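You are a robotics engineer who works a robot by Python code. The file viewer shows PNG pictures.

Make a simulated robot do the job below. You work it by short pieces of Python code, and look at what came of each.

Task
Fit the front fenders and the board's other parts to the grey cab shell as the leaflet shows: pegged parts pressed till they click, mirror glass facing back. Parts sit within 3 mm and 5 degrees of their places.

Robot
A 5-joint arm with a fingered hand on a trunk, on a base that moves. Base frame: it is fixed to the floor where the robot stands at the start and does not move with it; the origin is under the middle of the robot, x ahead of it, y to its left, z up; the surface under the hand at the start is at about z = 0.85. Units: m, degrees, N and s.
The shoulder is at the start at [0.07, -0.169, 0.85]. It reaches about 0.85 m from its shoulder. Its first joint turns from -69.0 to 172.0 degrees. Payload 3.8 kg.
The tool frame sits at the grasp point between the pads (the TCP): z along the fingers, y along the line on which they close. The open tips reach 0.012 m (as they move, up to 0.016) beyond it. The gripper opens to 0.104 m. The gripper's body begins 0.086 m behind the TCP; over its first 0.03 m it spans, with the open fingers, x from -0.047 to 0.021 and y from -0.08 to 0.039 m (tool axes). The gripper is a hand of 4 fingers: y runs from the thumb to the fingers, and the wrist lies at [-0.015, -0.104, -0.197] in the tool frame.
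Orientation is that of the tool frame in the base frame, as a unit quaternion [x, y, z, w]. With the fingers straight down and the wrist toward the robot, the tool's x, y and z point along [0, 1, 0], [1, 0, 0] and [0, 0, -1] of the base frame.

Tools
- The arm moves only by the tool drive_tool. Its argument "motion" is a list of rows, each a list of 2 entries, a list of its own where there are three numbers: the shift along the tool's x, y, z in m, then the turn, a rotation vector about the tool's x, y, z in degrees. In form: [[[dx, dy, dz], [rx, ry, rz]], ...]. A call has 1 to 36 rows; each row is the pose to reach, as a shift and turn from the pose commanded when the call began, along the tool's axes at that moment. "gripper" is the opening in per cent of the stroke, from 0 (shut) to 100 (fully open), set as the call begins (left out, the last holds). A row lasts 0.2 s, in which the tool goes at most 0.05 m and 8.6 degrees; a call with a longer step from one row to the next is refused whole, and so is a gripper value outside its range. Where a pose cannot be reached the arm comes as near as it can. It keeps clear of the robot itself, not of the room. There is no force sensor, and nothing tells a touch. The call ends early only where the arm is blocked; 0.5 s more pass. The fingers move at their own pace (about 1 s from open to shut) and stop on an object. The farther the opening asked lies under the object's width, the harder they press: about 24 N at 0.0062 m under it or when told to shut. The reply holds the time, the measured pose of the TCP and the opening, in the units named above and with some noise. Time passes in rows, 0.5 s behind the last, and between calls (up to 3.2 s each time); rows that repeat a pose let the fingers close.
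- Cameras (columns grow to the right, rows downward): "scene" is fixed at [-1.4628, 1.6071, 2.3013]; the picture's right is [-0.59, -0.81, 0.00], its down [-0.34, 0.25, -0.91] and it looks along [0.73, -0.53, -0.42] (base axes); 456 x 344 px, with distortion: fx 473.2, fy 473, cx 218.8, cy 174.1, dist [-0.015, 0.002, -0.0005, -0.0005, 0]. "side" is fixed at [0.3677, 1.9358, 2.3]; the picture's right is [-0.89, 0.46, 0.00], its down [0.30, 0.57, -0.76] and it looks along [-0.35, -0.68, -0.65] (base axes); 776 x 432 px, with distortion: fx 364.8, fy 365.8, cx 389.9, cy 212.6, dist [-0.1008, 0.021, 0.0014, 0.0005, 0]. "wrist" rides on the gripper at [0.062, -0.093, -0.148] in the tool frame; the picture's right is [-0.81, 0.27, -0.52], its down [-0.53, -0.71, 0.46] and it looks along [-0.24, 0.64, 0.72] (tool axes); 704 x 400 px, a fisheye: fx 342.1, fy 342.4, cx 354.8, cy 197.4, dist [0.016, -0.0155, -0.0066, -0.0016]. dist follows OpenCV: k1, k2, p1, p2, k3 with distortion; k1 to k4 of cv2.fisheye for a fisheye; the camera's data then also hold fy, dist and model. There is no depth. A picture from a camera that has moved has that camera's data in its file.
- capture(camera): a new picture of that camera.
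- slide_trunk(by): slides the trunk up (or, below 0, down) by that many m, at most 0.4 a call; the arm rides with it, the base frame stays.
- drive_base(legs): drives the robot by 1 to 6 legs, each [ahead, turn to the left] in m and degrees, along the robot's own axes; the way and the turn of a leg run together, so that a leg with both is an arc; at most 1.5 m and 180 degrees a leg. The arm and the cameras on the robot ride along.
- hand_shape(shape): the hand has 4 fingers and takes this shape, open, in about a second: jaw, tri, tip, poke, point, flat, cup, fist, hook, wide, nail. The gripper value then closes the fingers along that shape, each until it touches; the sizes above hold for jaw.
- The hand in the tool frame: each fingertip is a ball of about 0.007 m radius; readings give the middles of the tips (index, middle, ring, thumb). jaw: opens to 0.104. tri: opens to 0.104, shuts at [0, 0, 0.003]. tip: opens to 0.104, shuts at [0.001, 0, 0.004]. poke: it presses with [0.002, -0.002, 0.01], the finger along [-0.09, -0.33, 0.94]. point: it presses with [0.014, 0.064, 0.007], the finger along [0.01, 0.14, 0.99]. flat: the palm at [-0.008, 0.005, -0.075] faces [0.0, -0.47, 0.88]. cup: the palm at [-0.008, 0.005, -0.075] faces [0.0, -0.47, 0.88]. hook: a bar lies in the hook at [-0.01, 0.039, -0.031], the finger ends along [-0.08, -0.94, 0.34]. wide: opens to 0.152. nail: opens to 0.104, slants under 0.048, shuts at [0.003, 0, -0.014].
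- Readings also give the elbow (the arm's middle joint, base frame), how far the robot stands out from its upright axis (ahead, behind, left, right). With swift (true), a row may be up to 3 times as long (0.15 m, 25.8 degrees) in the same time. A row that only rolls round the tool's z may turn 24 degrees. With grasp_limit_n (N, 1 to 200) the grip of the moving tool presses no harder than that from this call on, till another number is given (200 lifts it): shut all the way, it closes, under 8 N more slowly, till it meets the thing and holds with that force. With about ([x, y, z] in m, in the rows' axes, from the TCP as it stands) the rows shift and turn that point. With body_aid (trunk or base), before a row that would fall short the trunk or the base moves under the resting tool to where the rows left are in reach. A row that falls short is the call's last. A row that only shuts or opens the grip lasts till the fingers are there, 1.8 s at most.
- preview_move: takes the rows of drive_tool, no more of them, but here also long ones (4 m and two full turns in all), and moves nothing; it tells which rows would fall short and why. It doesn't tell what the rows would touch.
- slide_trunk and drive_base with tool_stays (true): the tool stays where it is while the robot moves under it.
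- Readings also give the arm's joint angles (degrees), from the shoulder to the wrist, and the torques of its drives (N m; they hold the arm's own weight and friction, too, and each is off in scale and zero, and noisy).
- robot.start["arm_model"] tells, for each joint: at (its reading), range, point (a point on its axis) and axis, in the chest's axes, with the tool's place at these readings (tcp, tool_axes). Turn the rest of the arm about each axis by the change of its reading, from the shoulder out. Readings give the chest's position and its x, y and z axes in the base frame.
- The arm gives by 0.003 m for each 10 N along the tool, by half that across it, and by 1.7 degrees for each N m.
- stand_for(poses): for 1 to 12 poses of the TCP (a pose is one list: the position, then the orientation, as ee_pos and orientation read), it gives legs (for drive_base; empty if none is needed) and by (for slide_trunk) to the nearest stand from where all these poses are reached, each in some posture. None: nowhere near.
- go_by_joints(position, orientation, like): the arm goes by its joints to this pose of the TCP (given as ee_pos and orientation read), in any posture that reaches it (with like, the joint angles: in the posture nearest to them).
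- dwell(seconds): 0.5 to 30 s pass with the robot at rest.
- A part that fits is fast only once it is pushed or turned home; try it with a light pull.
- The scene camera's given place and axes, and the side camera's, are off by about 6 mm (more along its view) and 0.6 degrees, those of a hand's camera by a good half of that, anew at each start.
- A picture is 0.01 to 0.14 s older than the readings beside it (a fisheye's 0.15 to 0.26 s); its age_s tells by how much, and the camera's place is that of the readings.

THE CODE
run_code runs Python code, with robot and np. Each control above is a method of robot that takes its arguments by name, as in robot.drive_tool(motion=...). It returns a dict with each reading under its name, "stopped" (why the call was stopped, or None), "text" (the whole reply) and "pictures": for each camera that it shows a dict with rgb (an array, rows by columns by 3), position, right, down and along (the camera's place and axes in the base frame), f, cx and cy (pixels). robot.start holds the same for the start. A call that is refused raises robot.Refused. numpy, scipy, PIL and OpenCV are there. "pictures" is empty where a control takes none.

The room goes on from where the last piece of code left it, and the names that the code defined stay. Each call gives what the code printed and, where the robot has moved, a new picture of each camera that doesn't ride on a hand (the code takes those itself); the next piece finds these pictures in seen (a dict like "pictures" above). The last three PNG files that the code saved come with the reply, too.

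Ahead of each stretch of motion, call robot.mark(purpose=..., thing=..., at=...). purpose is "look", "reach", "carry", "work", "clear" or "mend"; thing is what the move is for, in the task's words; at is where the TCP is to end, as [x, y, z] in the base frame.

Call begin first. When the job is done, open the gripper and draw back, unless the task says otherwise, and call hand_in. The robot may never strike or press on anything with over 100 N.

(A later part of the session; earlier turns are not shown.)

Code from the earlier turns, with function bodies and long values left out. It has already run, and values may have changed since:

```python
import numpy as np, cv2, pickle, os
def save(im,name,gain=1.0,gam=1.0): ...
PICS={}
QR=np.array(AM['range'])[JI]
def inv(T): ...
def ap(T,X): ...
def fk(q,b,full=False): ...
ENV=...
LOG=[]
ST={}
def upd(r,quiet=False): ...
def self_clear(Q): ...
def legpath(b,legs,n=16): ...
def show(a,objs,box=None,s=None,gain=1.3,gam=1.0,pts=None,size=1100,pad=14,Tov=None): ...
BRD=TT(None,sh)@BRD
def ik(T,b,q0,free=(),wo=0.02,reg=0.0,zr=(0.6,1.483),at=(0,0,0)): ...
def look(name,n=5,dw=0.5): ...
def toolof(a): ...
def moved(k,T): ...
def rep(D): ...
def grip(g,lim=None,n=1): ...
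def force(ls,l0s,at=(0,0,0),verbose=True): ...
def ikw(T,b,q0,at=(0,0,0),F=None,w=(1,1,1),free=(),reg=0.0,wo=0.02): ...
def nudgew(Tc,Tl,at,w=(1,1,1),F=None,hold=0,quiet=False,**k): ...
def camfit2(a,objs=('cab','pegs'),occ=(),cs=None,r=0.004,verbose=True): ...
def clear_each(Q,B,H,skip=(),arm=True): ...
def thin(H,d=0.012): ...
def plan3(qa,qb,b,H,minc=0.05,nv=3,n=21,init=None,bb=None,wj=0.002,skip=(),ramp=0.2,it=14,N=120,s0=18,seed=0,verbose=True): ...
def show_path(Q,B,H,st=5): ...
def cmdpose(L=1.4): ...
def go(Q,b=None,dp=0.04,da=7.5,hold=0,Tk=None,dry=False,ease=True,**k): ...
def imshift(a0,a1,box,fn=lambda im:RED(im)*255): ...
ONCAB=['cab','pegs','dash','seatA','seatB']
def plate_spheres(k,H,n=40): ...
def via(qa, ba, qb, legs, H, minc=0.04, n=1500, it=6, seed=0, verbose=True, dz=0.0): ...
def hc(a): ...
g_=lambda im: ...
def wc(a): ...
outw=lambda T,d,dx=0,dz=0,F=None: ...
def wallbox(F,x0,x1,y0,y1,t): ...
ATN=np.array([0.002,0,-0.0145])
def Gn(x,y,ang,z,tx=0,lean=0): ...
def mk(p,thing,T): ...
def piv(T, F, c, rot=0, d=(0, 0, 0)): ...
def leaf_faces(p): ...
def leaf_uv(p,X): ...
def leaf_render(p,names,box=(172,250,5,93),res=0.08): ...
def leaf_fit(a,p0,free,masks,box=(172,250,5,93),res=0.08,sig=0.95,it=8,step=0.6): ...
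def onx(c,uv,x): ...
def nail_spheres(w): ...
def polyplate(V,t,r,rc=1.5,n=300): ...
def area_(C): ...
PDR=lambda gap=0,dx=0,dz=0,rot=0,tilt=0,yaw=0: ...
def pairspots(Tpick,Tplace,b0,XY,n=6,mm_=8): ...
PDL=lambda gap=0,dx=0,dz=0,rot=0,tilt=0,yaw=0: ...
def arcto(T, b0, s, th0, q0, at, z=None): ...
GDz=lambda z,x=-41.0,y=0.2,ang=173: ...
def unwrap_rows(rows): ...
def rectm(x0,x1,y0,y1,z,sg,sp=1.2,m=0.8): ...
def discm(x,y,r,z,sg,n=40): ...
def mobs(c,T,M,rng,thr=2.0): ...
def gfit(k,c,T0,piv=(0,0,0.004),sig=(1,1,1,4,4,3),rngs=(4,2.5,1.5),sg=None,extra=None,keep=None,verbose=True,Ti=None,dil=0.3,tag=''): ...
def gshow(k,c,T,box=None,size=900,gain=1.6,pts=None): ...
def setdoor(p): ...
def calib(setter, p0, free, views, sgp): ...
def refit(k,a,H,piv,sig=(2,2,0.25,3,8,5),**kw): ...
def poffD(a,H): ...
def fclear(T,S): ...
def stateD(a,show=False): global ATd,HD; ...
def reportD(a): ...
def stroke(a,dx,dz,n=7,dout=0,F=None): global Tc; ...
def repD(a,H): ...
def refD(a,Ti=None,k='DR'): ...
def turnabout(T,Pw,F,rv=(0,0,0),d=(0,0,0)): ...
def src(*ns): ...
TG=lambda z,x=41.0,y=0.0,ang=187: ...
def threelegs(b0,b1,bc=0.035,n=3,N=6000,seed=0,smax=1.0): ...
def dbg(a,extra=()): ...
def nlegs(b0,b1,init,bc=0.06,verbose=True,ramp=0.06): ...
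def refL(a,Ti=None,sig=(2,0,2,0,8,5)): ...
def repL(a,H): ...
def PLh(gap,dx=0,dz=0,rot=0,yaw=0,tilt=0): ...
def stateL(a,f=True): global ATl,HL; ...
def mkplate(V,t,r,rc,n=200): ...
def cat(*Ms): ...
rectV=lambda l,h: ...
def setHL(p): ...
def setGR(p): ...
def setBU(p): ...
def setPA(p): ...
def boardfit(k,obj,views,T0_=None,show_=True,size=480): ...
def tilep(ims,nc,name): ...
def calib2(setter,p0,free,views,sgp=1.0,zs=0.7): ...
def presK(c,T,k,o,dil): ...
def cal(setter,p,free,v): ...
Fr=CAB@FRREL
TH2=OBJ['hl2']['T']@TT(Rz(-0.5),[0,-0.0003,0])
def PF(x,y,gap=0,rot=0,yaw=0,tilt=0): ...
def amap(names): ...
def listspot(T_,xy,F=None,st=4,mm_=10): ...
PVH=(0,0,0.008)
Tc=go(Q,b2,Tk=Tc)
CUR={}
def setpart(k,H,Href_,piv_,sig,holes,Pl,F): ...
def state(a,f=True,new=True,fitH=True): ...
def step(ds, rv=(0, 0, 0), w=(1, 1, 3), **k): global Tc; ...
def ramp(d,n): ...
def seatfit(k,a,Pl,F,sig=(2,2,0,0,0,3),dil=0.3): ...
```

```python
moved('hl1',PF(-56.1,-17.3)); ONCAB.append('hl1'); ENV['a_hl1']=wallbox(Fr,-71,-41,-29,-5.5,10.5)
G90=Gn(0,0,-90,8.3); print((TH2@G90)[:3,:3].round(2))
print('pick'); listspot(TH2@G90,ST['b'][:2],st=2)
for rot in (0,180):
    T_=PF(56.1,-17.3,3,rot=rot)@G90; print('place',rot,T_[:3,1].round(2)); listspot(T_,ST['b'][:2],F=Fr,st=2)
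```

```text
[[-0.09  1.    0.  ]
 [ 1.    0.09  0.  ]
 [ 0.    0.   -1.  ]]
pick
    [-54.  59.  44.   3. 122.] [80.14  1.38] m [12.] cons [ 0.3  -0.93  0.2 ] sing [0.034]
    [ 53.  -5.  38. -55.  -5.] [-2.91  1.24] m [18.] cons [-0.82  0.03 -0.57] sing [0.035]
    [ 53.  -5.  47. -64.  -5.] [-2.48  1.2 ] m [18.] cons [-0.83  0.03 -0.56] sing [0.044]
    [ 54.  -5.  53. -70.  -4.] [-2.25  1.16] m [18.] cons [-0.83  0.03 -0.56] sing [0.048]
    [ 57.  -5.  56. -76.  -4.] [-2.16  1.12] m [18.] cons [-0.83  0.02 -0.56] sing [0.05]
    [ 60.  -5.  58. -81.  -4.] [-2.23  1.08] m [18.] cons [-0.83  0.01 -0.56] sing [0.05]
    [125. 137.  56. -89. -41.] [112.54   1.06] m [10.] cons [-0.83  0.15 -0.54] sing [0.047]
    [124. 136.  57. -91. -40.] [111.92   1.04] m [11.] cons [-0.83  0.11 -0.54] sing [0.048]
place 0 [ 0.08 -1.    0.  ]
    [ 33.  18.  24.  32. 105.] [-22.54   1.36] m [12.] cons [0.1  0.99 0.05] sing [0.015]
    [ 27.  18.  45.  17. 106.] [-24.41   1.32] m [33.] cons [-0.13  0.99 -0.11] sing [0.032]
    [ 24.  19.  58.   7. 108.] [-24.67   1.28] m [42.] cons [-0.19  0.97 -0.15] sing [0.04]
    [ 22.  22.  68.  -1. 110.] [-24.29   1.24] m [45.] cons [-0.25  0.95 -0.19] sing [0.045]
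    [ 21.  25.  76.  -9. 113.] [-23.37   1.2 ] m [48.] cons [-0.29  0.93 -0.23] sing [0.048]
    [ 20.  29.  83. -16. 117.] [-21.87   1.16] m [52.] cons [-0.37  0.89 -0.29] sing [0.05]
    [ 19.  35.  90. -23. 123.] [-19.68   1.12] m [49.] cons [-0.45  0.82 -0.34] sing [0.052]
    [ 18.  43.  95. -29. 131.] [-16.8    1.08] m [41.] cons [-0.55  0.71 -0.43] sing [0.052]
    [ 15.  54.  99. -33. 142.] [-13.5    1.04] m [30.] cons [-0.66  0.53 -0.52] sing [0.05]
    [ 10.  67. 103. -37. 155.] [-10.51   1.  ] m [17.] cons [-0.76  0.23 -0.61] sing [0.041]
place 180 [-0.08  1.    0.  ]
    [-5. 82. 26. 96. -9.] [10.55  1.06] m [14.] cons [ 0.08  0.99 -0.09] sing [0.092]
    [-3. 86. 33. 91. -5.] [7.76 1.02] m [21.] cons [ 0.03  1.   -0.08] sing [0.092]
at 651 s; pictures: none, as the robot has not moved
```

```python
b0=ST['b'].copy()
q1,b1,d,a=ik(TH2@G90,np.r_[b0[:2],-2.6,1.215],[53,-5,44,-60,-5],free=[2],at=ATN)[:4]; print(q1.round(1),b1.round(3),d,a)
Trel=outw(Tc,-2.8,F=Fr); Tout=outw(Trel,30,0,2,F=Fr); qo=ikw(Tout,b0,ST['q'],at=ATN,F=Fr,w=(1,1,3))[0]
Hn=nail_spheres(0.038)
legs=[[0,round(b1[2]-b0[2],1)]]
r_=via(qo,b0,q1,legs,Hn,minc=0.06,n=2000); qv=r_[0]
Q=plan3(qo,q1,b0,Hn,minc=0.06,nv=2,n=25); show_path(Q,np.tile(b0,(len(Q),1)),Hn,st=5)
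B_=legpath(b0,legs); show_path(np.tile(q1,(len(B_),1)),B_,Hn,st=5)
Bz=np.c_[np.tile(b1[:3],(6,1)),np.linspace(b0[3],b1[3],6)]; show_path(np.tile(q1,(6,1)),Bz,Hn,st=1)
```

```text
[ 52.9  -4.8  45.5 -61.6  -4.8] [ 0.153  0.271 -2.548  1.215] 3.152427400121712e-13 6.073009164863981e-15
via cost 1.11 [  2.  13.  89. -20. -65.] clear 0.086 tcp [0.803 0.139 0.999] [ 0.73  -0.057  0.999]
plan cost 1.19 len 0.73 (direct 0.67) minclear 0.026 mid 0.075 margin 18 self 0.027
[[ -39.      58.      70.      14.    -117.       0.629   -0.221    0.958    0.026]
 [ -33.      47.      86.      11.    -107.       0.656   -0.066    0.975    0.066]
 [ -24.      37.      93.       5.     -93.       0.703    0.011    1.007    0.084]
 [ -12.      27.      93.      -4.     -77.       0.76     0.053    1.02     0.12 ]
 [   2.      19.      87.     -16.     -60.       0.82     0.094    1.015    0.129]
 [  16.      12.      78.     -28.     -42.       0.87     0.153    1.009    0.143]
 [  30.       6.      66.     -41.     -27.       0.9      0.231    1.018    0.139]
 [  43.      -0.      55.     -52.     -14.       0.907    0.311    1.045    0.151]
 [  53.      -5.      45.     -62.      -5.       0.895    0.379    1.082    0.149]]
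len 0.73 {'bench': 0.0491, 'c_floor': 0.0319, 'c_front': 0.0275, 'c_plate': 0.0531, 'c_sideL': 0.0309, 'c_fpL': 0.044, 'c_brkL': 0.0417, 'dash': 0.0472, 'a_F2a': 0.031, 'a_doorL': 0.0356, 'a_hl1': 0.0256} self 0.027 margin 18
[[ 53.     -5.     45.    -62.     -5.      0.895   0.379   1.082   0.149]
 [ 53.     -5.     45.    -62.     -5.      0.902   0.3     1.082   0.151]
 [ 53.     -5.     45.    -62.     -5.      0.901   0.221   1.082   0.156]
 [ 53.     -5.     45.    -62.     -5.      0.891   0.143   1.082   0.165]]
len 0.24 {} self 0.027 margin 18
[[ 53.     -5.     45.    -62.     -5.      0.891   0.144   1.082   0.165]
 [ 53.     -5.     45.    -62.     -5.      0.891   0.144   1.036   0.165]
 [ 53.     -5.     45.    -62.     -5.      0.891   0.144   0.989   0.129]
 [ 53.     -5.     45.    -62.     -5.      0.891   0.144   0.943   0.085]
 [ 53.     -5.     45.    -62.     -5.      0.891   0.144   0.897   0.04 ]
 [ 53.     -5.     45.    -62.     -5.      0.891   0.144   0.85    0.001]]
len 0.23 {'bench': 0.0072, 'board': 0.0006, 'p_bumper': 0.0159, 'p_hl2': 0.004, 'p_roof': 0.0219} self 0.027 margin 18
at 651 s; pictures: none, as the robot has not moved
```

```python
mk('clear','headlight',Tout)
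Tc=nudgew(Tc,[Trel,Trel,outw(Trel,2,F=Fr)],ATN,w=(1,1,3),F=Fr,gripper=36)
Tc=nudgew(Tc,[outw(Trel,14,0,1,F=Fr),Tout],ATN,w=(1,1,3),F=Fr); look('w250'); camfit2('w250',['cab','pegs']); seatfit('HL','w250',CUR['Pl'],Fr)
mk('reach','headlight',TH2@G90)
Tc=go(Q[:21],b0,Tk=Tc)
upd(robot.drive_base(legs=legs)); bH=ST['b'].copy(); Tc=cmdpose(); ST['bb']=bH.copy()
print(ikw(TH2@G90,np.r_[bH[:3],1.215],q1,at=ATN,F=BRD,w=(3,3,1)))
save(gshow('HL',wc('w250'),CUR['Pl'],gain=2.5,size=600),'a.png')
```

```text
end q [ -30.7   53.6   66.7   11.9 -120.1] mm 0.00 deg [ 0.11 -0.09  0.01]
nudge t 652.1 None w 0.036 tq [-0.17 13.15  3.11  0.67  0.02] []
end q [ -38.1   58.    69.9   13.8 -117. ] mm 0.01 deg [-4.29  3.82 -0.28]
nudge t 653.0 None w 0.0376 tq [-0.87 11.86  3.52  0.44  0.05] []
cam w250 coarse 0.79 [ 0.8 -0.4  0.9 -1.  -0.6 -1.8] [722, 298]
w250 if flush: [ 0.39 -0.51 -0.  ] [-0. -0.  1.]
rows 16 t 657.1 None q [  2.6  18.8  85.8 -15.3 -60. ] w 0.0376 tq [8.54 5.37 8.01 1.27 0.03] err [0.56 0.29 0.  ] []
t 658.6 stop None tcp [0.7308, -0.1054, 1.0162] q [  2.4  18.8  85.9 -15.2 -59.9] b [ 0.1508  0.2719 -2.6824  1.4514] w 0.0376 tq [9.24 5.68 7.35 1.03 0.08]
(array([ 53.6415,  -4.801 ,  44.053 , -60.8842,  -4.7503]), array([ 0.1508,  0.2719, -2.6824,  1.215 ]), np.float64(4.228918302854335e-05), array([-0.0106,  0.0024, -0.0687]))
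at 659 s; pictures: scene, side, a.png
```

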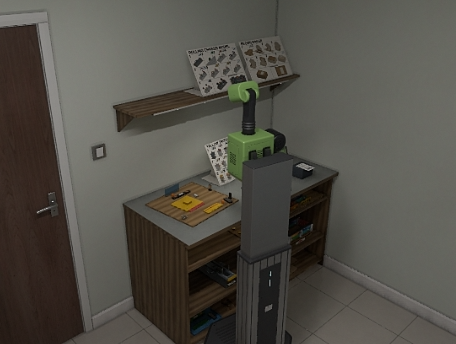

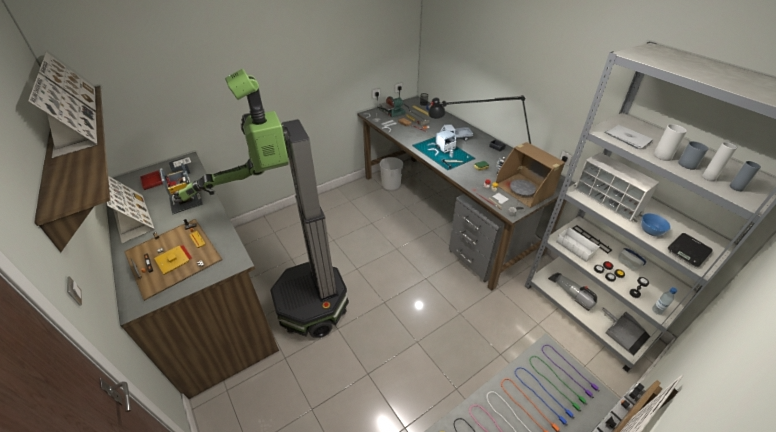

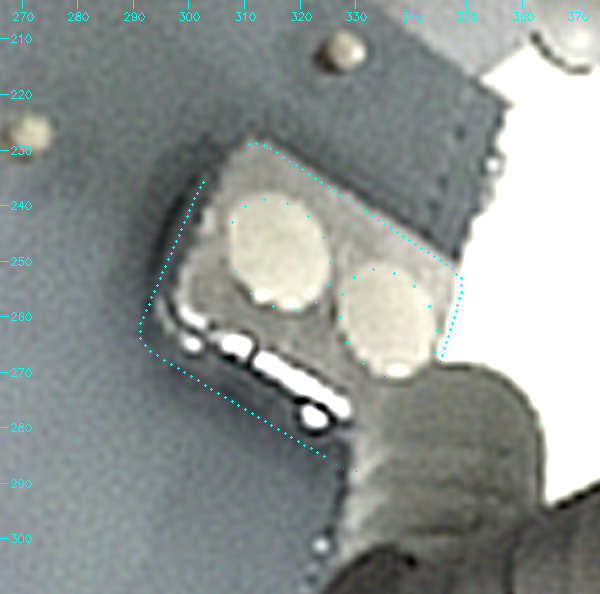

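```python
q1=ikw(TH2@G90,np.r_[bH[:3],1.215],q1,at=ATN,F=BRD,w=(3,3,1))[0]
Q2=Q[20:]+np.linspace(0,1,len(Q)-20)[:,None]*(q1-Q[-1])
Tc=go(Q2,bH,Tk=Tc)
upd(robot.slide_trunk(by=round(1.25-ST['b'][3],4))); look('w251'); Tc=cmdpose(); ST['bb']=ST['b'].copy(); base_=LOG[-2:]
def pickstate(k,a,T0_,G,sig=(3,3,0,0,0,3),rngs=(5,3,2,1.5)):
    T_=gfit(k,wc(a),T0_,piv=(0,0,0.005),sig=sig,rngs=rngs,tag=a); Hd=inv(T_)@toolof(a); p=ap(Hd,ATN)*1000; r=rep(Hd@inv(G))[1]
    print(a,'pinch at',p.round(2),'deg',r,'tips',ST['r']['fingertips'][0],ST['r']['fingertips'][-1],'w',ST['r']['gripper_width'],'F',force(LOG[-2:],base_,ATN,verbose=False).round(1)); return T_,p,r
TH2n,p,r=pickstate('HL','w251',TH2,G90)
tilep([gshow('HL',wc('w251'),TH2n,size=600),cv2.resize(PICS['w251']['rgb'],None,fx=1.4,fy=1.4).astype(np.uint8)],2,'a.png')
```

```text
rows 13 t 661.7 None q [ 53.1  -4.7  44.9 -61.4  -4.8] w 0.0376 tq [19.35 -0.91  7.86  0.82  0.04] err [-0.68 -1.12  1.  ] []
t 664.6 stop None tcp [0.8911, 0.1422, 0.8869] q [ 53.3  -4.7  44.9 -61.4  -4.9] b [ 0.1499  0.2728 -2.6366  1.25  ] w 0.0376 tq [19.05 -0.99  7.94  0.91  0.1 ]
 gfit w251 n 100 52 med 0.20 0.08 d [1.34 0.68 0.04] dil [0.15 0.2 ] sd [0.06 0.06 0.44]
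w251 pinch at [-0.62 -1.57 43.91] deg [-0.16 -0.01 -0.06] tips [0.0011, 0.0256, -0.0144] [0.0022, -0.027, -0.014] w 0.0376 F [0. 0. 0.]
at 665 s; pictures: scene, side, a.png
```

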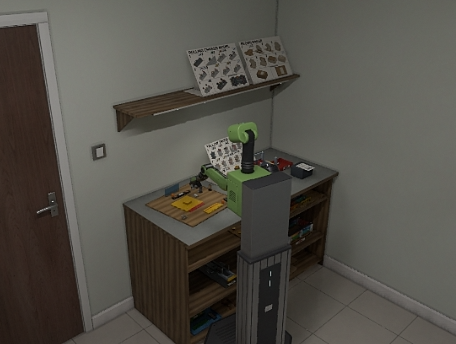

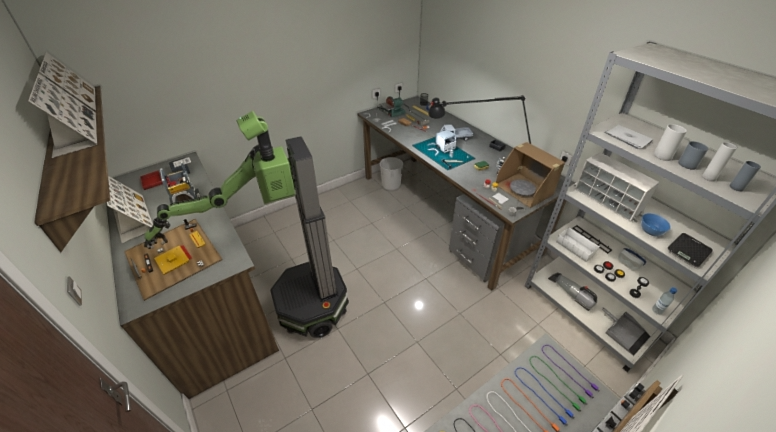

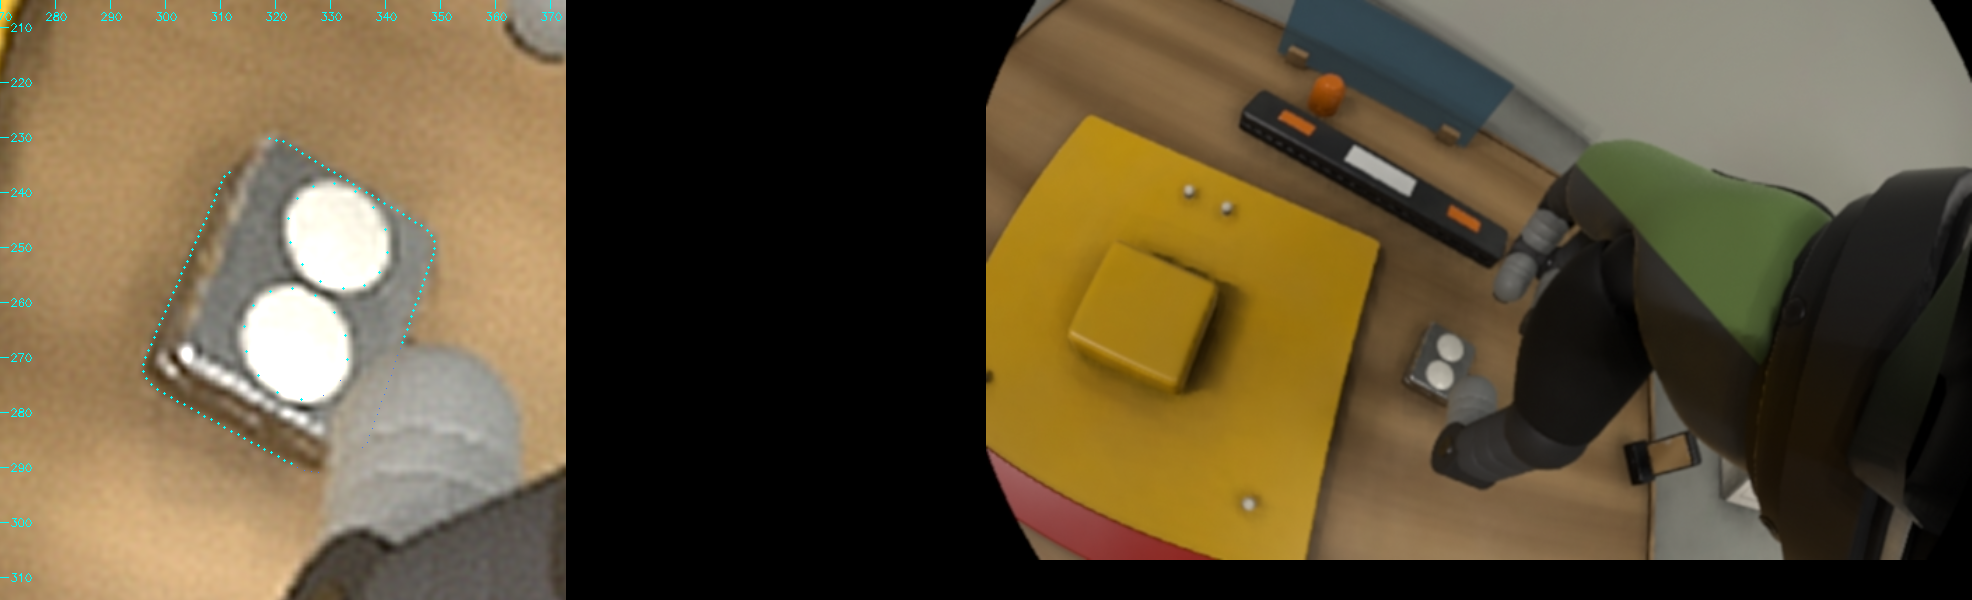

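```python
def descend(T_,p,tgt,n=4,w=(3,3,1),rv=(0,0,0),**k):
    global Tc
    Tk=Tc.copy(); d=np.array(tgt)-p; Pp=ap(Tk,ATN); L=[]
    for u,v in {4:((0.6,0.35),(1,0.7),(1,0.9),(1,1)),2:((1,0.5),(1,1)),1:((1,1),)}[n]: L.append(turnabout(Tk,Pp,T_,rv=np.array(rv)*u,d=d*[u,u,v]))
    Tc=nudgew(Tc,L,ATN,w=w,F=T_,**k)
descend(TH2n,p,(0,0,8.0)); look('w252'); TH2n,p,r=pickstate('HL','w252',TH2n,G90)
if abs(p[1])<2 and p[2]<10.5:
    grip(0,15); look('w253'); TH2n,p,r=pickstate('HL','w253',TH2n,G90); HH0=inv(toolof('w253'))@TH2n; print(HH0.round(4)); save(gshow('HL',wc('w253'),TH2n,size=600),'a.png')
```

```text
end q [ 53.9  -4.6  36.6 -53.6  -4.7] mm 0.00 deg [-0.02  0.   -0.11]
nudge t 666.8 None w 0.0376 tq [18.75 -0.13  8.36  0.71  0.05] []
 gfit w252 n 54 33 med 0.12 0.18 d [-0.05  0.09  0.24] dil [0.04 0.06] sd [0.1  0.1  0.45]
w252 pinch at [-1.27 -0.7   8.27] deg [-0.22 -0.   -0.4 ] tips [0.0015, 0.0265, -0.0142] [0.0022, -0.027, -0.014] w 0.0376 F [-1.5 -0.5  1.1]
grip t 668.8 w 0.0242 tips [0.0022, 0.0192, -0.014] [0.0031, -0.0203, -0.0148] None
 gfit w253 n 42 25 med 0.15 0.14 d [-1.72  0.42 -0.94] dil [-0.09  0.21] sd [0.11 0.11 0.52]
w253 pinch at [ 0.46 -1.    8.45] deg [-0.22  0.01  0.55] tips [0.0022, 0.0192, -0.014] [0.0031, -0.0203, -0.0148] w 0.0239 F [-1.1 -0.6  0.8]
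[[-0.0095  0.9999 -0.0039  0.003 ]
 [ 1.      0.0095 -0.0001 -0.0004]
 [-0.0001 -0.0039 -1.     -0.0061]
 [ 0.      0.      0.      1.    ]]
at 669 s; pictures: scene, side, a.png
```

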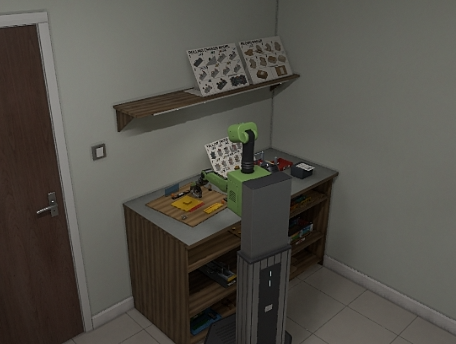

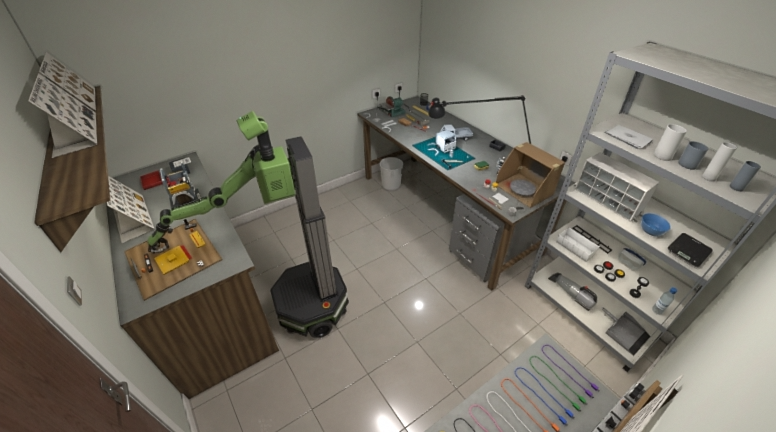

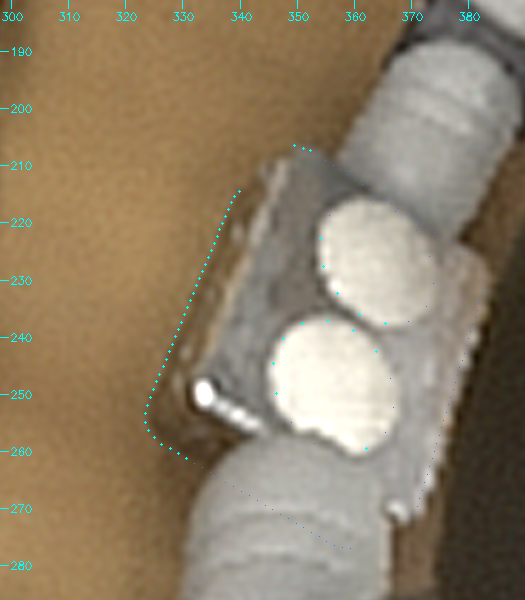

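```python
ENV.pop('p_hl2',None)
Tpl=PF(56.1,-17.3,4)@inv(HH0); mk('carry','headlight',Tpl)
upd(robot.slide_trunk(by=0.04),True); look('w254'); Tc=cmdpose(); ST['bb']=ST['b'].copy()
HH=gfit('HL',hc('w254'),HH0,piv=PVH,sig=(0,2,2,0,0,5),rngs=(3,2,1.5),tag='w254'); print(ST['r']['gripper_width'])
b0=ST['b'].copy(); qa=ST['q'].copy()
q2,b2,d,a=ik(Tpl,np.r_[b0[:2],-24,b0[3]],[25,19,55,9,108],free=[2],at=ATN)[:4]; print(q2.round(1),b2.round(3),d,a)
HnH=np.r_[nail_spheres(0.025),plate_spheres('HL',HH,16)]
Tpre=outw(Tpl,40,0,0,F=Fr); qpre=ikw(Tpre,b2,q2,at=ATN,F=Fr,w=(1,1,3))[0]; print(qpre.round(1))
legs=[[0,round(b2[2]-b0[2],1)]]
qv=via(qa,b0,qpre,legs,HnH,minc=0.05,n=2500)[0]
Qa=plan3(qa,qv,b0,HnH,minc=0.05,nv=1,n=21); show_path(Qa,np.tile(b0,(len(Qa),1)),HnH,st=8)
B_=legpath(b0,legs); show_path(np.tile(qv,(len(B_),1)),B_,HnH,st=5)
Qb=plan3(qv,qpre,b2,HnH,minc=0.045,nv=1,n=21); show_path(Qb,np.tile(b2,(len(Qb),1)),HnH,st=8)
```

```text
gfit w254 n 42 25 med 0.11 0.13 d [-0.06 -0.09 -0.61] dil [-0.07  0.4 ] sd [0.11 0.15 0.54]
0.0238
[ 24.2  19.5  55.5   9.2 107.1] [  0.151   0.273 -24.463   1.29 ] 6.473657049138937e-13 3.924165035615822e-14
[ 17.3  23.6  63.8   7.4 111.8]
via cost 1.03 [ 28.  31.  96. -38.  73.] clear 0.055 tcp [ 0.838 -0.13   1.165] [ 0.639 -0.356  1.165]
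plan cost 0.65 len 0.40 (direct 0.39) minclear 0.038 mid 0.061 margin 18 self 0.028
[[ 53.     -5.     38.    -54.     -5.      0.89    0.144   0.889   0.038]
 [ 47.     -0.     57.    -55.     10.      0.906   0.09    0.943   0.061]
 [ 41.      6.     72.    -54.     26.      0.902   0.028   0.998   0.092]
 [ 36.     13.     84.    -51.     41.      0.886  -0.031   1.053   0.117]
 [ 31.     22.     92.    -45.     57.      0.863  -0.085   1.109   0.07 ]
 [ 28.     31.     96.    -38.     73.      0.838  -0.13    1.165   0.068]]
len 0.40 {'bench': 0.0448, 'board': 0.0382, 'p_bumper': 0.0485, 'p_roof': 0.0384, 'p_m2': 0.0559} self 0.028 margin 18
[[ 28.     31.     96.    -38.     73.      0.838  -0.13    1.165   0.068]
 [ 28.     31.     96.    -38.     73.      0.782  -0.214   1.165   0.058]
 [ 28.     31.     96.    -38.     73.      0.715  -0.29    1.165   0.063]
 [ 28.     31.     96.    -38.     73.      0.639  -0.356   1.165   0.072]]
len 0.30 {'c_rpL': 0.0586, 'c_fpL': 0.0578} self 0.108 margin 48
plan cost 0.38 len 0.23 (direct 0.21) minclear 0.040 mid 0.055 margin 47 self 0.088
[[ 28.     31.     96.    -38.     73.      0.639  -0.357   1.165   0.073]
 [ 20.     35.     93.    -25.     82.      0.62   -0.36    1.119   0.056]
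 [ 15.     36.     88.    -13.     91.      0.606  -0.359   1.077   0.061]
 [ 13.     34.     81.     -4.     99.      0.598  -0.358   1.036   0.068]
 [ 14.     30.     73.      3.    106.      0.602  -0.354   0.995   0.063]
 [ 17.     24.     64.      7.    112.      0.626  -0.338   0.955   0.04 ]]
len 0.23 {'bench': 0.0565, 'c_floor': 0.0437, 'c_front': 0.0397, 'c_sideR': 0.0442, 'c_fpR': 0.0555, 'dash': 0.0596, 'a_F1a': 0.0458, 'a_doorR': 0.0553} self 0.088 margin 47
at 671 s; pictures: scene, side
```

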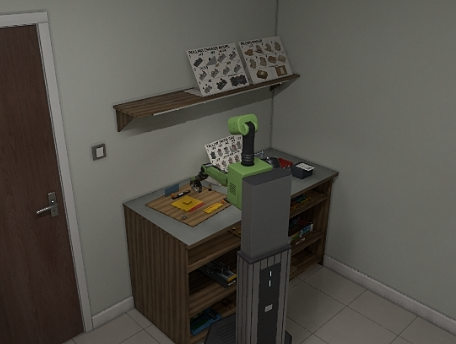

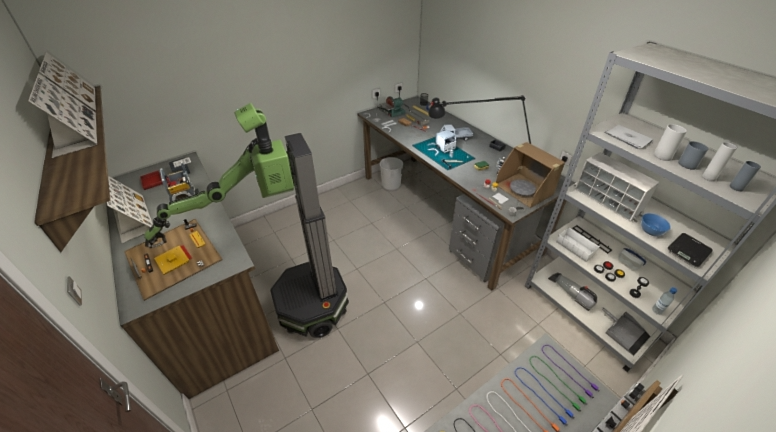

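```python
def via2(qa,ba,qb,legs,H,mu,minc=0.045,N=500,it=6,s0=14,seed=0,wj=0.002):
    rng=np.random.default_rng(seed); B=legpath(ba,legs); B=B[np.linspace(0,len(B)-1,min(len(B),7)).astype(int)]; bb=B[-1].copy(); H2=thin(H); t=np.linspace(0,1,10)[1:]; mu=np.array(mu,float); Cv=np.eye(5)*s0**2; best=None
    ca=clear_each(qa[None],ba[None],H2)[0][0]; cb=clear_each(qb[None],bb[None],H2)[0][0]
    need=np.r_[np.minimum(minc,ca+(minc-ca)*t/0.3),np.full(len(B),minc),np.minimum(minc,cb+(minc-cb)*(1-t)/0.3)]-0.002
    for i in range(it):
        X=np.clip(rng.multivariate_normal(mu,Cv,N),QR[:,0]+10,QR[:,1]-10); X=X[self_clear(X)>0.02]; n=len(X)
        Q=np.concatenate([qa+(X-qa)[:,None]*t[None,:,None],np.repeat(X[:,None],len(B),1),X[:,None]+(qb-X)[:,None]*t[None,:,None]],1); Bs=np.r_[np.tile(ba,(len(t),1)),B,np.tile(bb,(len(t),1))]
        d,p=clear_each(Q.reshape(-1,5),np.tile(Bs,(n,1)),H2); d=d.reshape(n,-1); p=p.reshape(n,-1,3)
        c=np.linalg.norm(np.diff(p,axis=1),axis=2).sum(1)+np.linalg.norm(p[:,0]-fk(qa,ba)[:3,3],axis=1)+wj*(np.abs(X-qa).sum(1)+np.abs(X-qb).sum(1))+20*np.maximum(need-d,0).max(1)
        o=np.argsort(c)[:max(8,n//10)]; mu=X[o].mean(0); Cv=np.cov(X[o].T)+np.eye(5)
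        if best is None or c[o[0]]<best[0]: best=(c[o[0]],X[o[0]],np.maximum(need-d,0).max(1)[o[0]],p[o[0],len(t)-1],p[o[0],len(t)+len(B)-1])
    print('via cost %.2f'%best[0],best[1].round(0),'short %.3f'%best[2],best[3].round(3),best[4].round(3)); return best[1]
qv2=via2(qa,b0,qpre,legs,HnH,[0,10,100,-30,70]); qv3=via2(qa,b0,qpre,legs,HnH,qv); qv4=via2(qa,b0,qpre,legs,HnH,[40,0,60,-45,20])
```

```text
via cost 2.07 [ 10.  26. 121. -53.  81.] short 0.022 [ 0.744 -0.021  1.1  ] [ 0.592 -0.22   1.1  ]
via cost 2.07 [ 16.  29. 114. -46. 110.] short 0.020 [ 0.78  -0.051  1.153] [ 0.614 -0.261  1.153]
via cost 2.10 [ 54.  32.  59. -52.  24.] short 0.020 [ 0.859 -0.299  1.123] [ 0.596 -0.521  1.123]
at 671 s; pictures: none, as the robot has not moved
```

```python
Tc=go(Qa,b0,Tk=Tc)
upd(robot.drive_base(legs=legs)); b2=ST['b'].copy(); Tc=cmdpose(); ST['bb']=b2.copy()
print(ikw(Tpl,b2,q2,at=ATN,F=Fr,w=(2,1,3))[::3])
Tpre=outw(Tpl,25,0,0,F=Fr); qpre=ikw(Tpre,b2,qpre,at=ATN,F=Fr,w=(2,1,3))[0]; Q=Qb+np.linspace(0,1,len(Qb))[:,None]**3*(qpre-Qb[-1]); show_path(Q,np.tile(b2,(len(Q),1)),HnH,st=40)
Tc=go(Q,b2,Tk=Tc)
setpart('HL',HH,HH0,PVH,(0,2,2,0,0,5),[(-8,0,0),(8,0,0)],PF(56.1,-17.3),Fr); o,r=state('w255',f=False)
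tilep([show('w255',['cab','pegs'],size=950),gshow('HL',hc('w255'),CUR['H'],size=700,gain=3)],2,'a.png')
```

```text
rows 13 t 673.9 None q [ 27.5  31.3  96.4 -37.9  73.1] w 0.0237 tq [13.11  7.71  7.31  1.2  -0.02] err [-0.38 -0.55 -0.96] []
t 675.6 stop None tcp [0.6402, -0.356, 1.1646] q [ 27.6  31.3  96.3 -37.9  73. ] b [  0.1516   0.2732 -24.3994   1.2898] w 0.0236 tq [13.62  7.12  7.02  1.17  0.  ]
(array([ 24.0673,  19.6043,  55.625 ,   9.1651, 107.2622]), array([-0.0019,  0.0363, -0.0006]))
[[ 28.     31.     96.    -38.     73.      0.64   -0.356   1.165   0.072]
 [ 20.     22.     61.      8.    110.      0.641  -0.337   0.955   0.025]]
len 0.23 {'bench': 0.0563, 'c_floor': 0.0288, 'c_front': 0.0248, 'c_sideR': 0.0295, 'c_fpR': 0.0543, 'dash': 0.0447, 'a_F1a': 0.0309, 'a_doorR': 0.0413, 'a_hl1': 0.0594} self 0.084 margin 45
rows 8 t 677.6 None q [ 19.8  22.   60.9   8.  110.1] w 0.0236 tq [12.8   6.72  7.8   1.1  -0.09] err [ 1.33 -0.16  0.08] []
cam w255 coarse 0.75 [-0.8  1.3 -0.5 -1.3 -0.2  0.2] [586, 167]
 gfit w255 n 37 20 med 0.13 0.14 d [-0.45  0.12  2.74] dil [-0.39  0.11] sd [0.17 0.16 0.52]
w255 holes [[0.7, 1.09, 26.9], [0.68, 1.87, 26.73]] deg [-0.1   0.58  2.78] cmd-cam [-0.8 -1.9  2.3] w 0.0234 F
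at 678 s; pictures: scene, side, a.png
```

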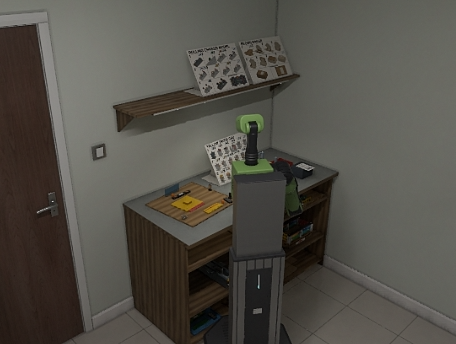

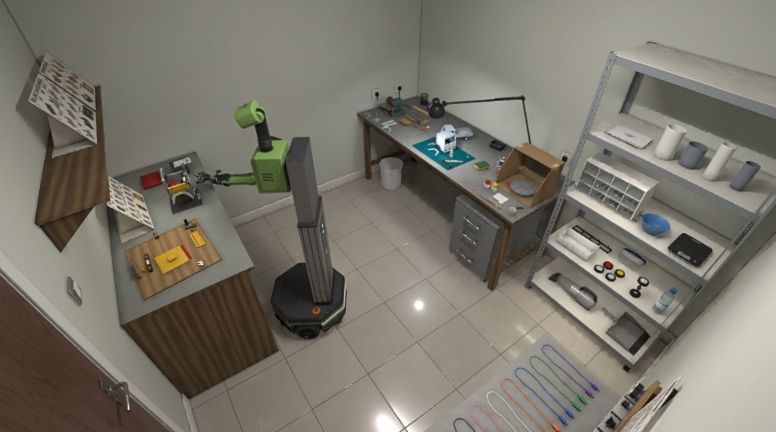

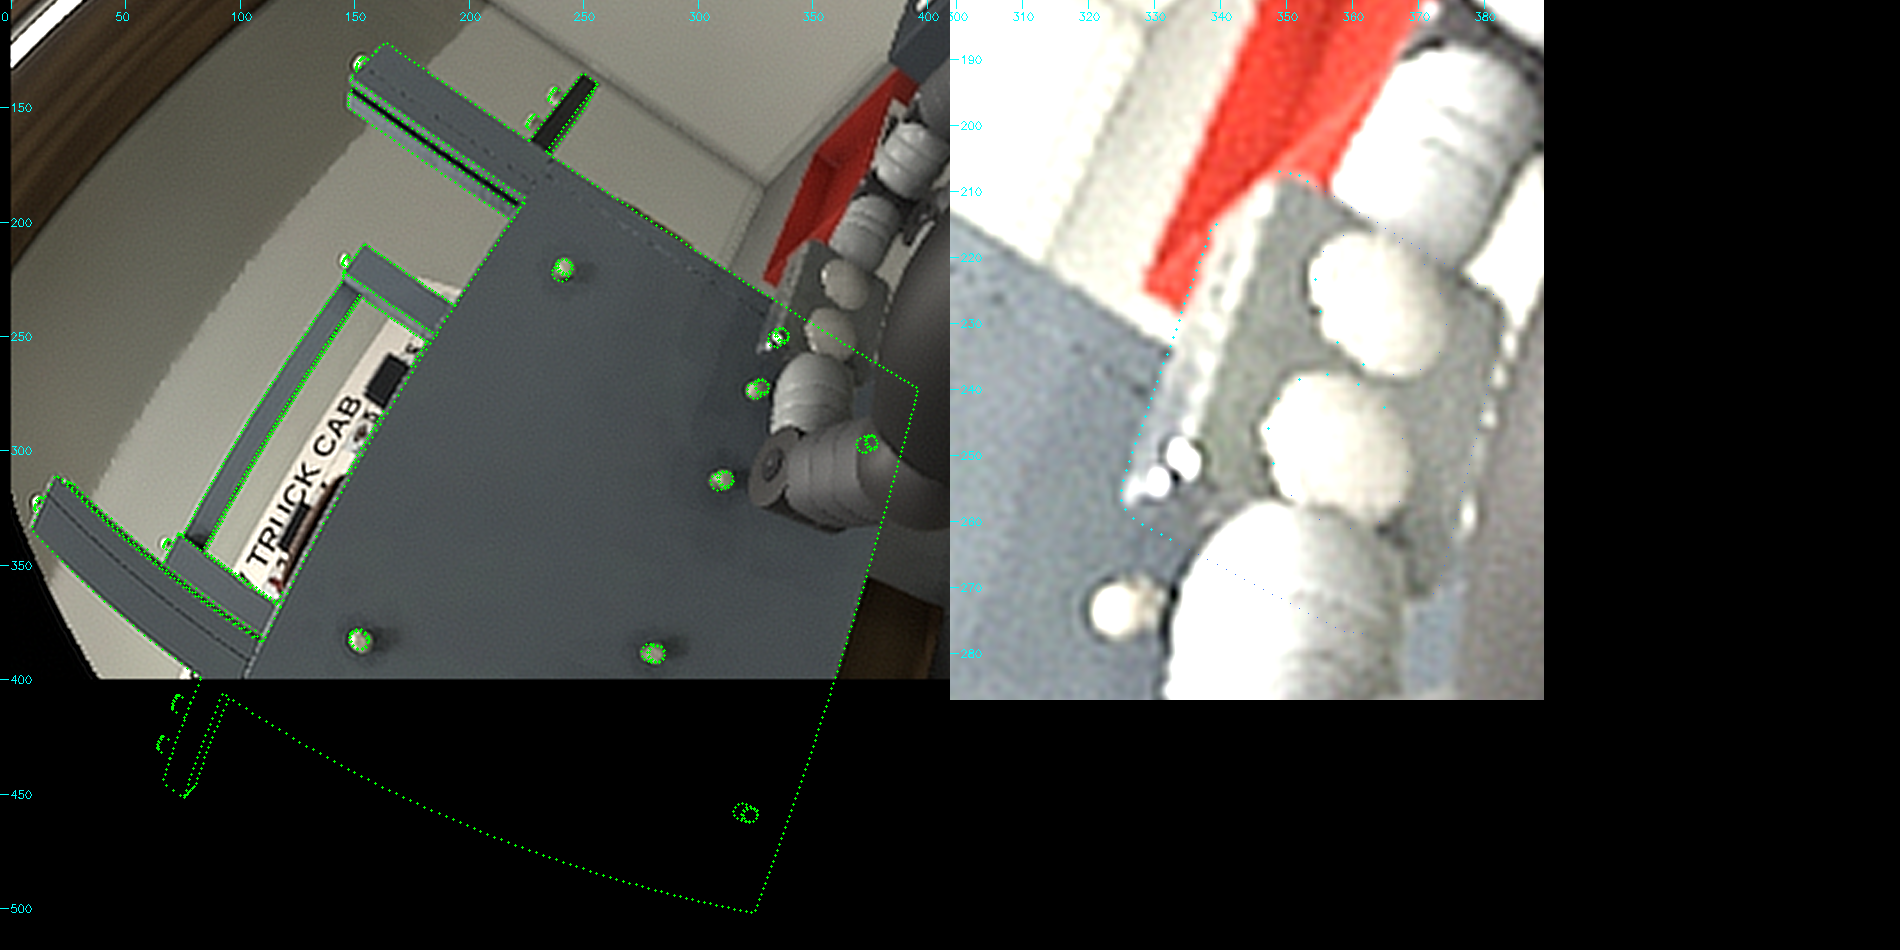

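```python
d_=np.array([0,0,7.0])-o.mean(0); step([d_*[1,1,t] for t in (0.4,0.75,0.92,1.0)],rv=(0,0,0),quiet=True) if False else None
Tk=Tc.copy(); Pp=ap(Tk,CUR['at'])
Tc=nudgew(Tc,[turnabout(Tk,Pp,Fr,rv=-r*[1,0,1],d=d_*[1,1,t]) for t in (0.4,0.75,0.92,1.0)],CUR['at'],w=(2,1,3),F=Fr)
o,r=state('w256',f=False); base_=LOG[-2:]
```

```text
end q [ 22.7  20.   58.3   6.2 110.2] mm 0.00 deg [ 0.04 -0.73  0.01]
nudge t 679.4 None w 0.0234 tq [12.15  6.52  8.25  1.31  0.03] []
cam w256 coarse 0.73 [-1.3  0.9  0.1  0.2 -0.7  0.9] [551, 116]
 gfit w256 n 39 22 med 0.18 0.18 d [-0.3  -0.19  2.07] dil [-0.72  0.12] sd [0.15 0.19 0.58]
w256 holes [[0.33, -1.31, 8.25], [0.33, -1.53, 8.29]] deg [ 0.4  -0.15 -0.76] cmd-cam [-1.1 -0.4  0.7] w 0.0234 F
at 680 s; pictures: scene, side
```

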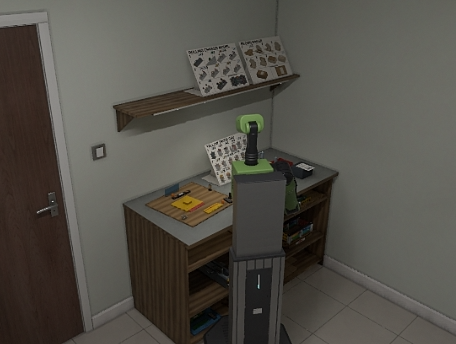

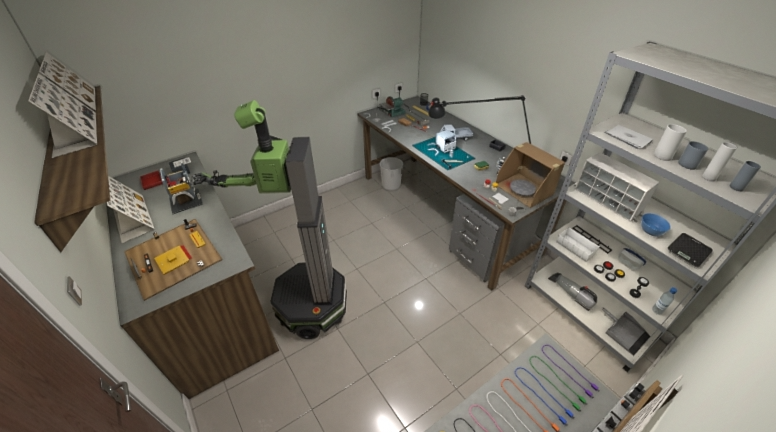

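```python
step([(-0.2,1.3,-1.3),(-0.2,1.3,-2.6),(-0.2,1.3,-3.6)],w=(2,1,3)); o,r=state('w257')
```

```text
end q [ 23.2  19.7  57.9   6.1 109.8] mm 0.00 deg [ 0.   -0.03  0.  ]
nudge t 680.6 None w 0.0233 tq [13.63  5.51  8.18  1.14 -0.05] []
cam w257 coarse 0.73 [-1.4  0.1 -0.8  0.2 -1.4 -0.2] [545, 121]
 gfit w257 n 30 25 med 0.21 0.19 d [ 0.39  0.21 -1.57] dil [-0.56  0.24] sd [0.18 0.18 0.83]
w257 holes [[-0.13, 1.71, 5.29], [-0.18, 0.5, 5.32]] deg [ 0.36 -0.14 -4.33] cmd-cam [-0.7 -0.9  0.5] w 0.0233 F [ 0.7 -0.4 -2.9]
at 681 s; pictures: scene, side
```

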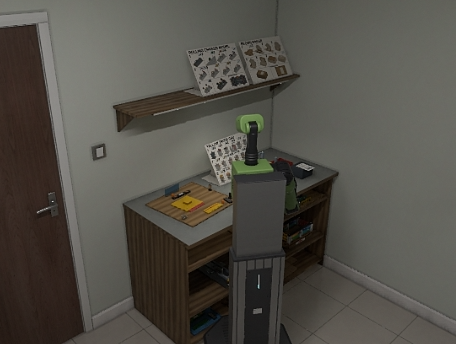

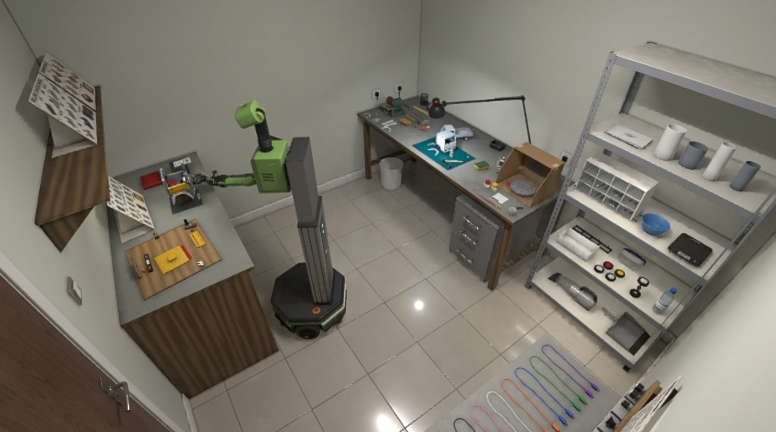

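```python
tilep([gshow('HL',hc(a),CUR['H'],size=640,gain=2.2,box=(300,180,400,300)) for a in ('w254','w256','w257')],3,'a.png')
for a in ('w254','w255','w256','w257'): print(a,PICS[a]['tips'][[0,3]].round(4).tolist())
print(imshift('w256','w257',(332,262,368,300)),imshift('w256','w257',(358,190,388,212)))
```

```text
w254 [[0.0022, 0.0192, -0.014], [0.0031, -0.0203, -0.0148]]
w255 [[0.0022, 0.0192, -0.014], [0.0023, -0.0195, -0.015]]
w256 [[0.0022, 0.0192, -0.014], [0.0023, -0.0195, -0.015]]
w257 [[0.0022, 0.0192, -0.014], [0.0026, -0.0203, -0.0149]]
(array([-3.3, -1.6]), 0.71) (array([-0. ,  0.2]), 1.0)
at 681 s; pictures: a.png
```

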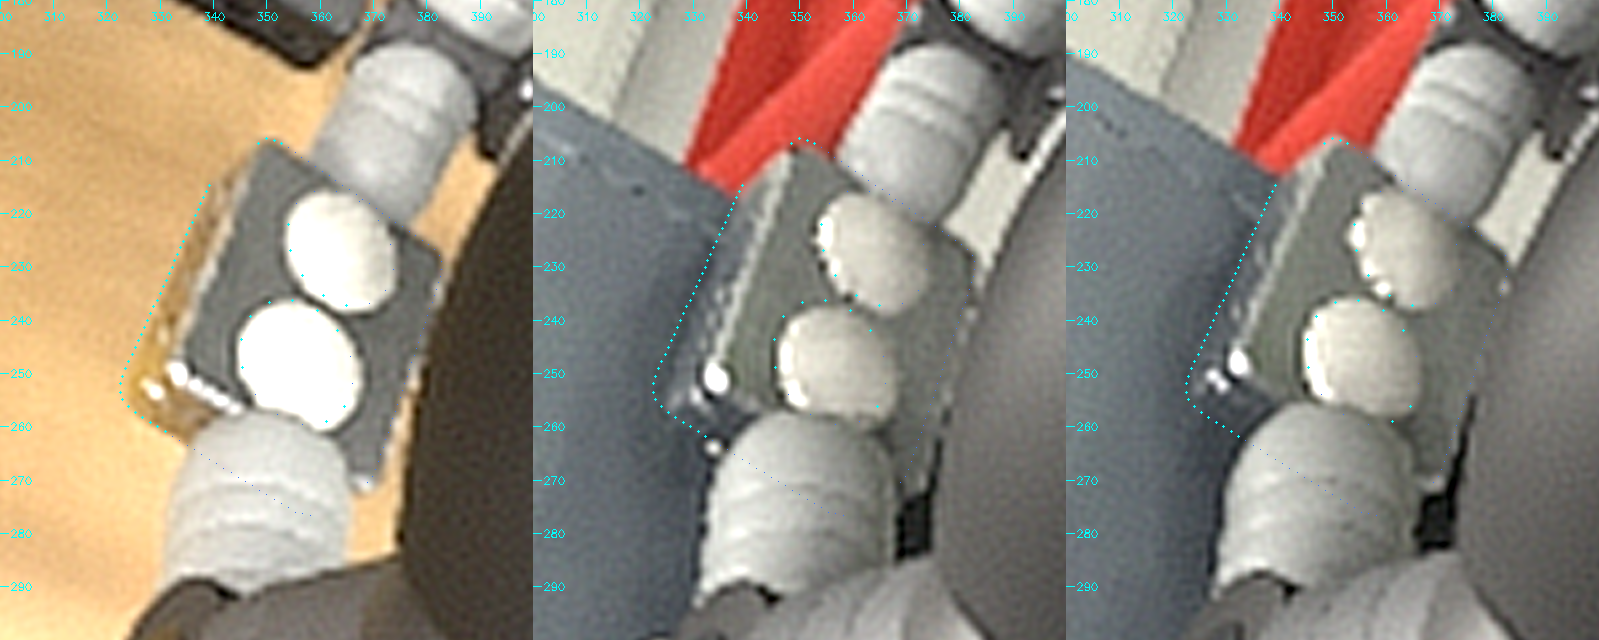

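```python
Tk=Tc.copy(); Pp=ap(Tk,CUR['at'])
Tc=nudgew(Tc,[turnabout(Tk,Pp,Fr,rv=(0,0,2.2*min(1,(i+1)/2)),d=(0.1,-0.8*min(1,(i+1)/2),-0.5*i-0.2)) for i in range(4)],CUR['at'],w=(2,1,3),F=Fr); o,r=state('w258')
```

```text
end q [ 24.   19.5  55.8   8.9 107.7] mm 0.00 deg [-0.02  0.3  -0.  ]
nudge t 682.1 None w 0.0234 tq [13.84  5.63  7.84  1.02 -0.03] []
cam w258 coarse 0.73 [-0.9  0.1 -0.5  0.9 -2.3 -1.5] [499, 114]
 gfit w258 n 26 25 med 0.30 0.14 d [ 0.19  0.46 -1.76] dil [-0.35  0.13] sd [0.16 0.18 0.79]
w258 holes [[-0.25, 0.31, 3.82], [-0.26, -0.31, 3.79]] deg [ 0.13  0.1  -2.24] cmd-cam [-0.6 -0.8  0.6] w 0.0234 F [ 2.4 -0.9 -5. ]
at 683 s; pictures: scene, side
```

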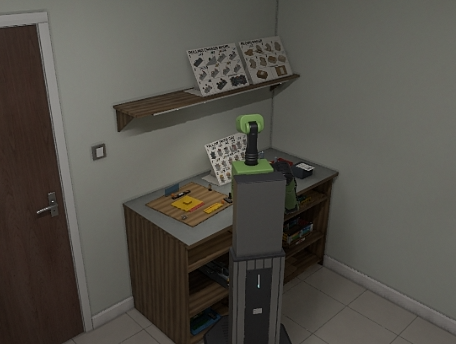

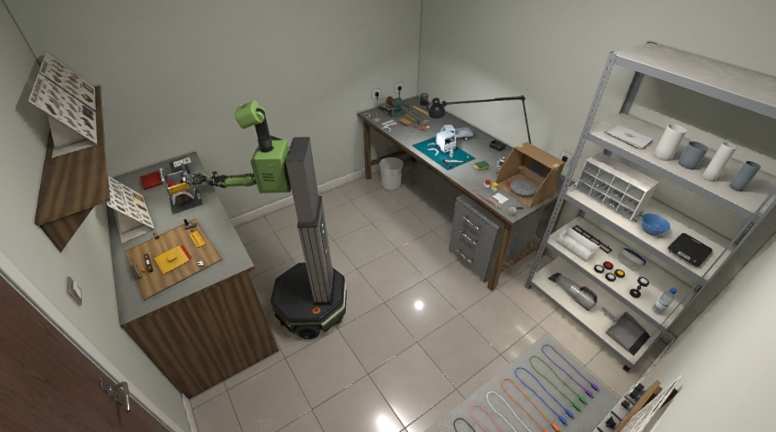

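```python
base_=LOG[-2:]
step(ramp((0.1,0,-2.6),3),rv=(0,0,0.8),w=(2,1,3)); o,r=state('w259')
```

```text
end q [ 24.6  19.3  54.6  10.  106.8] mm 0.00 deg [-0.    0.06 -0.  ]
nudge t 683.5 None w 0.0231 tq [12.75  6.06  8.07  0.99  0.  ] []
cam w259 coarse 0.74 [-0.4  0.6 -0.4 -0.1 -0.8 -2.6] [489, 130]
 gfit w259 n 18 22 med 0.25 0.33 d [-0.19 -0.05 -0.16] dil [-0.5   0.26] sd [0.23 0.21 1.01]
w259 holes [[-0.16, 0.01, 1.59], [-0.16, 0.04, 1.53]] deg [0.2  0.2  0.09] cmd-cam [-0.5 -1.2 -0.3] w 0.0231 F [-0.5 -0.3  1.6]
at 684 s; pictures: scene, side
```

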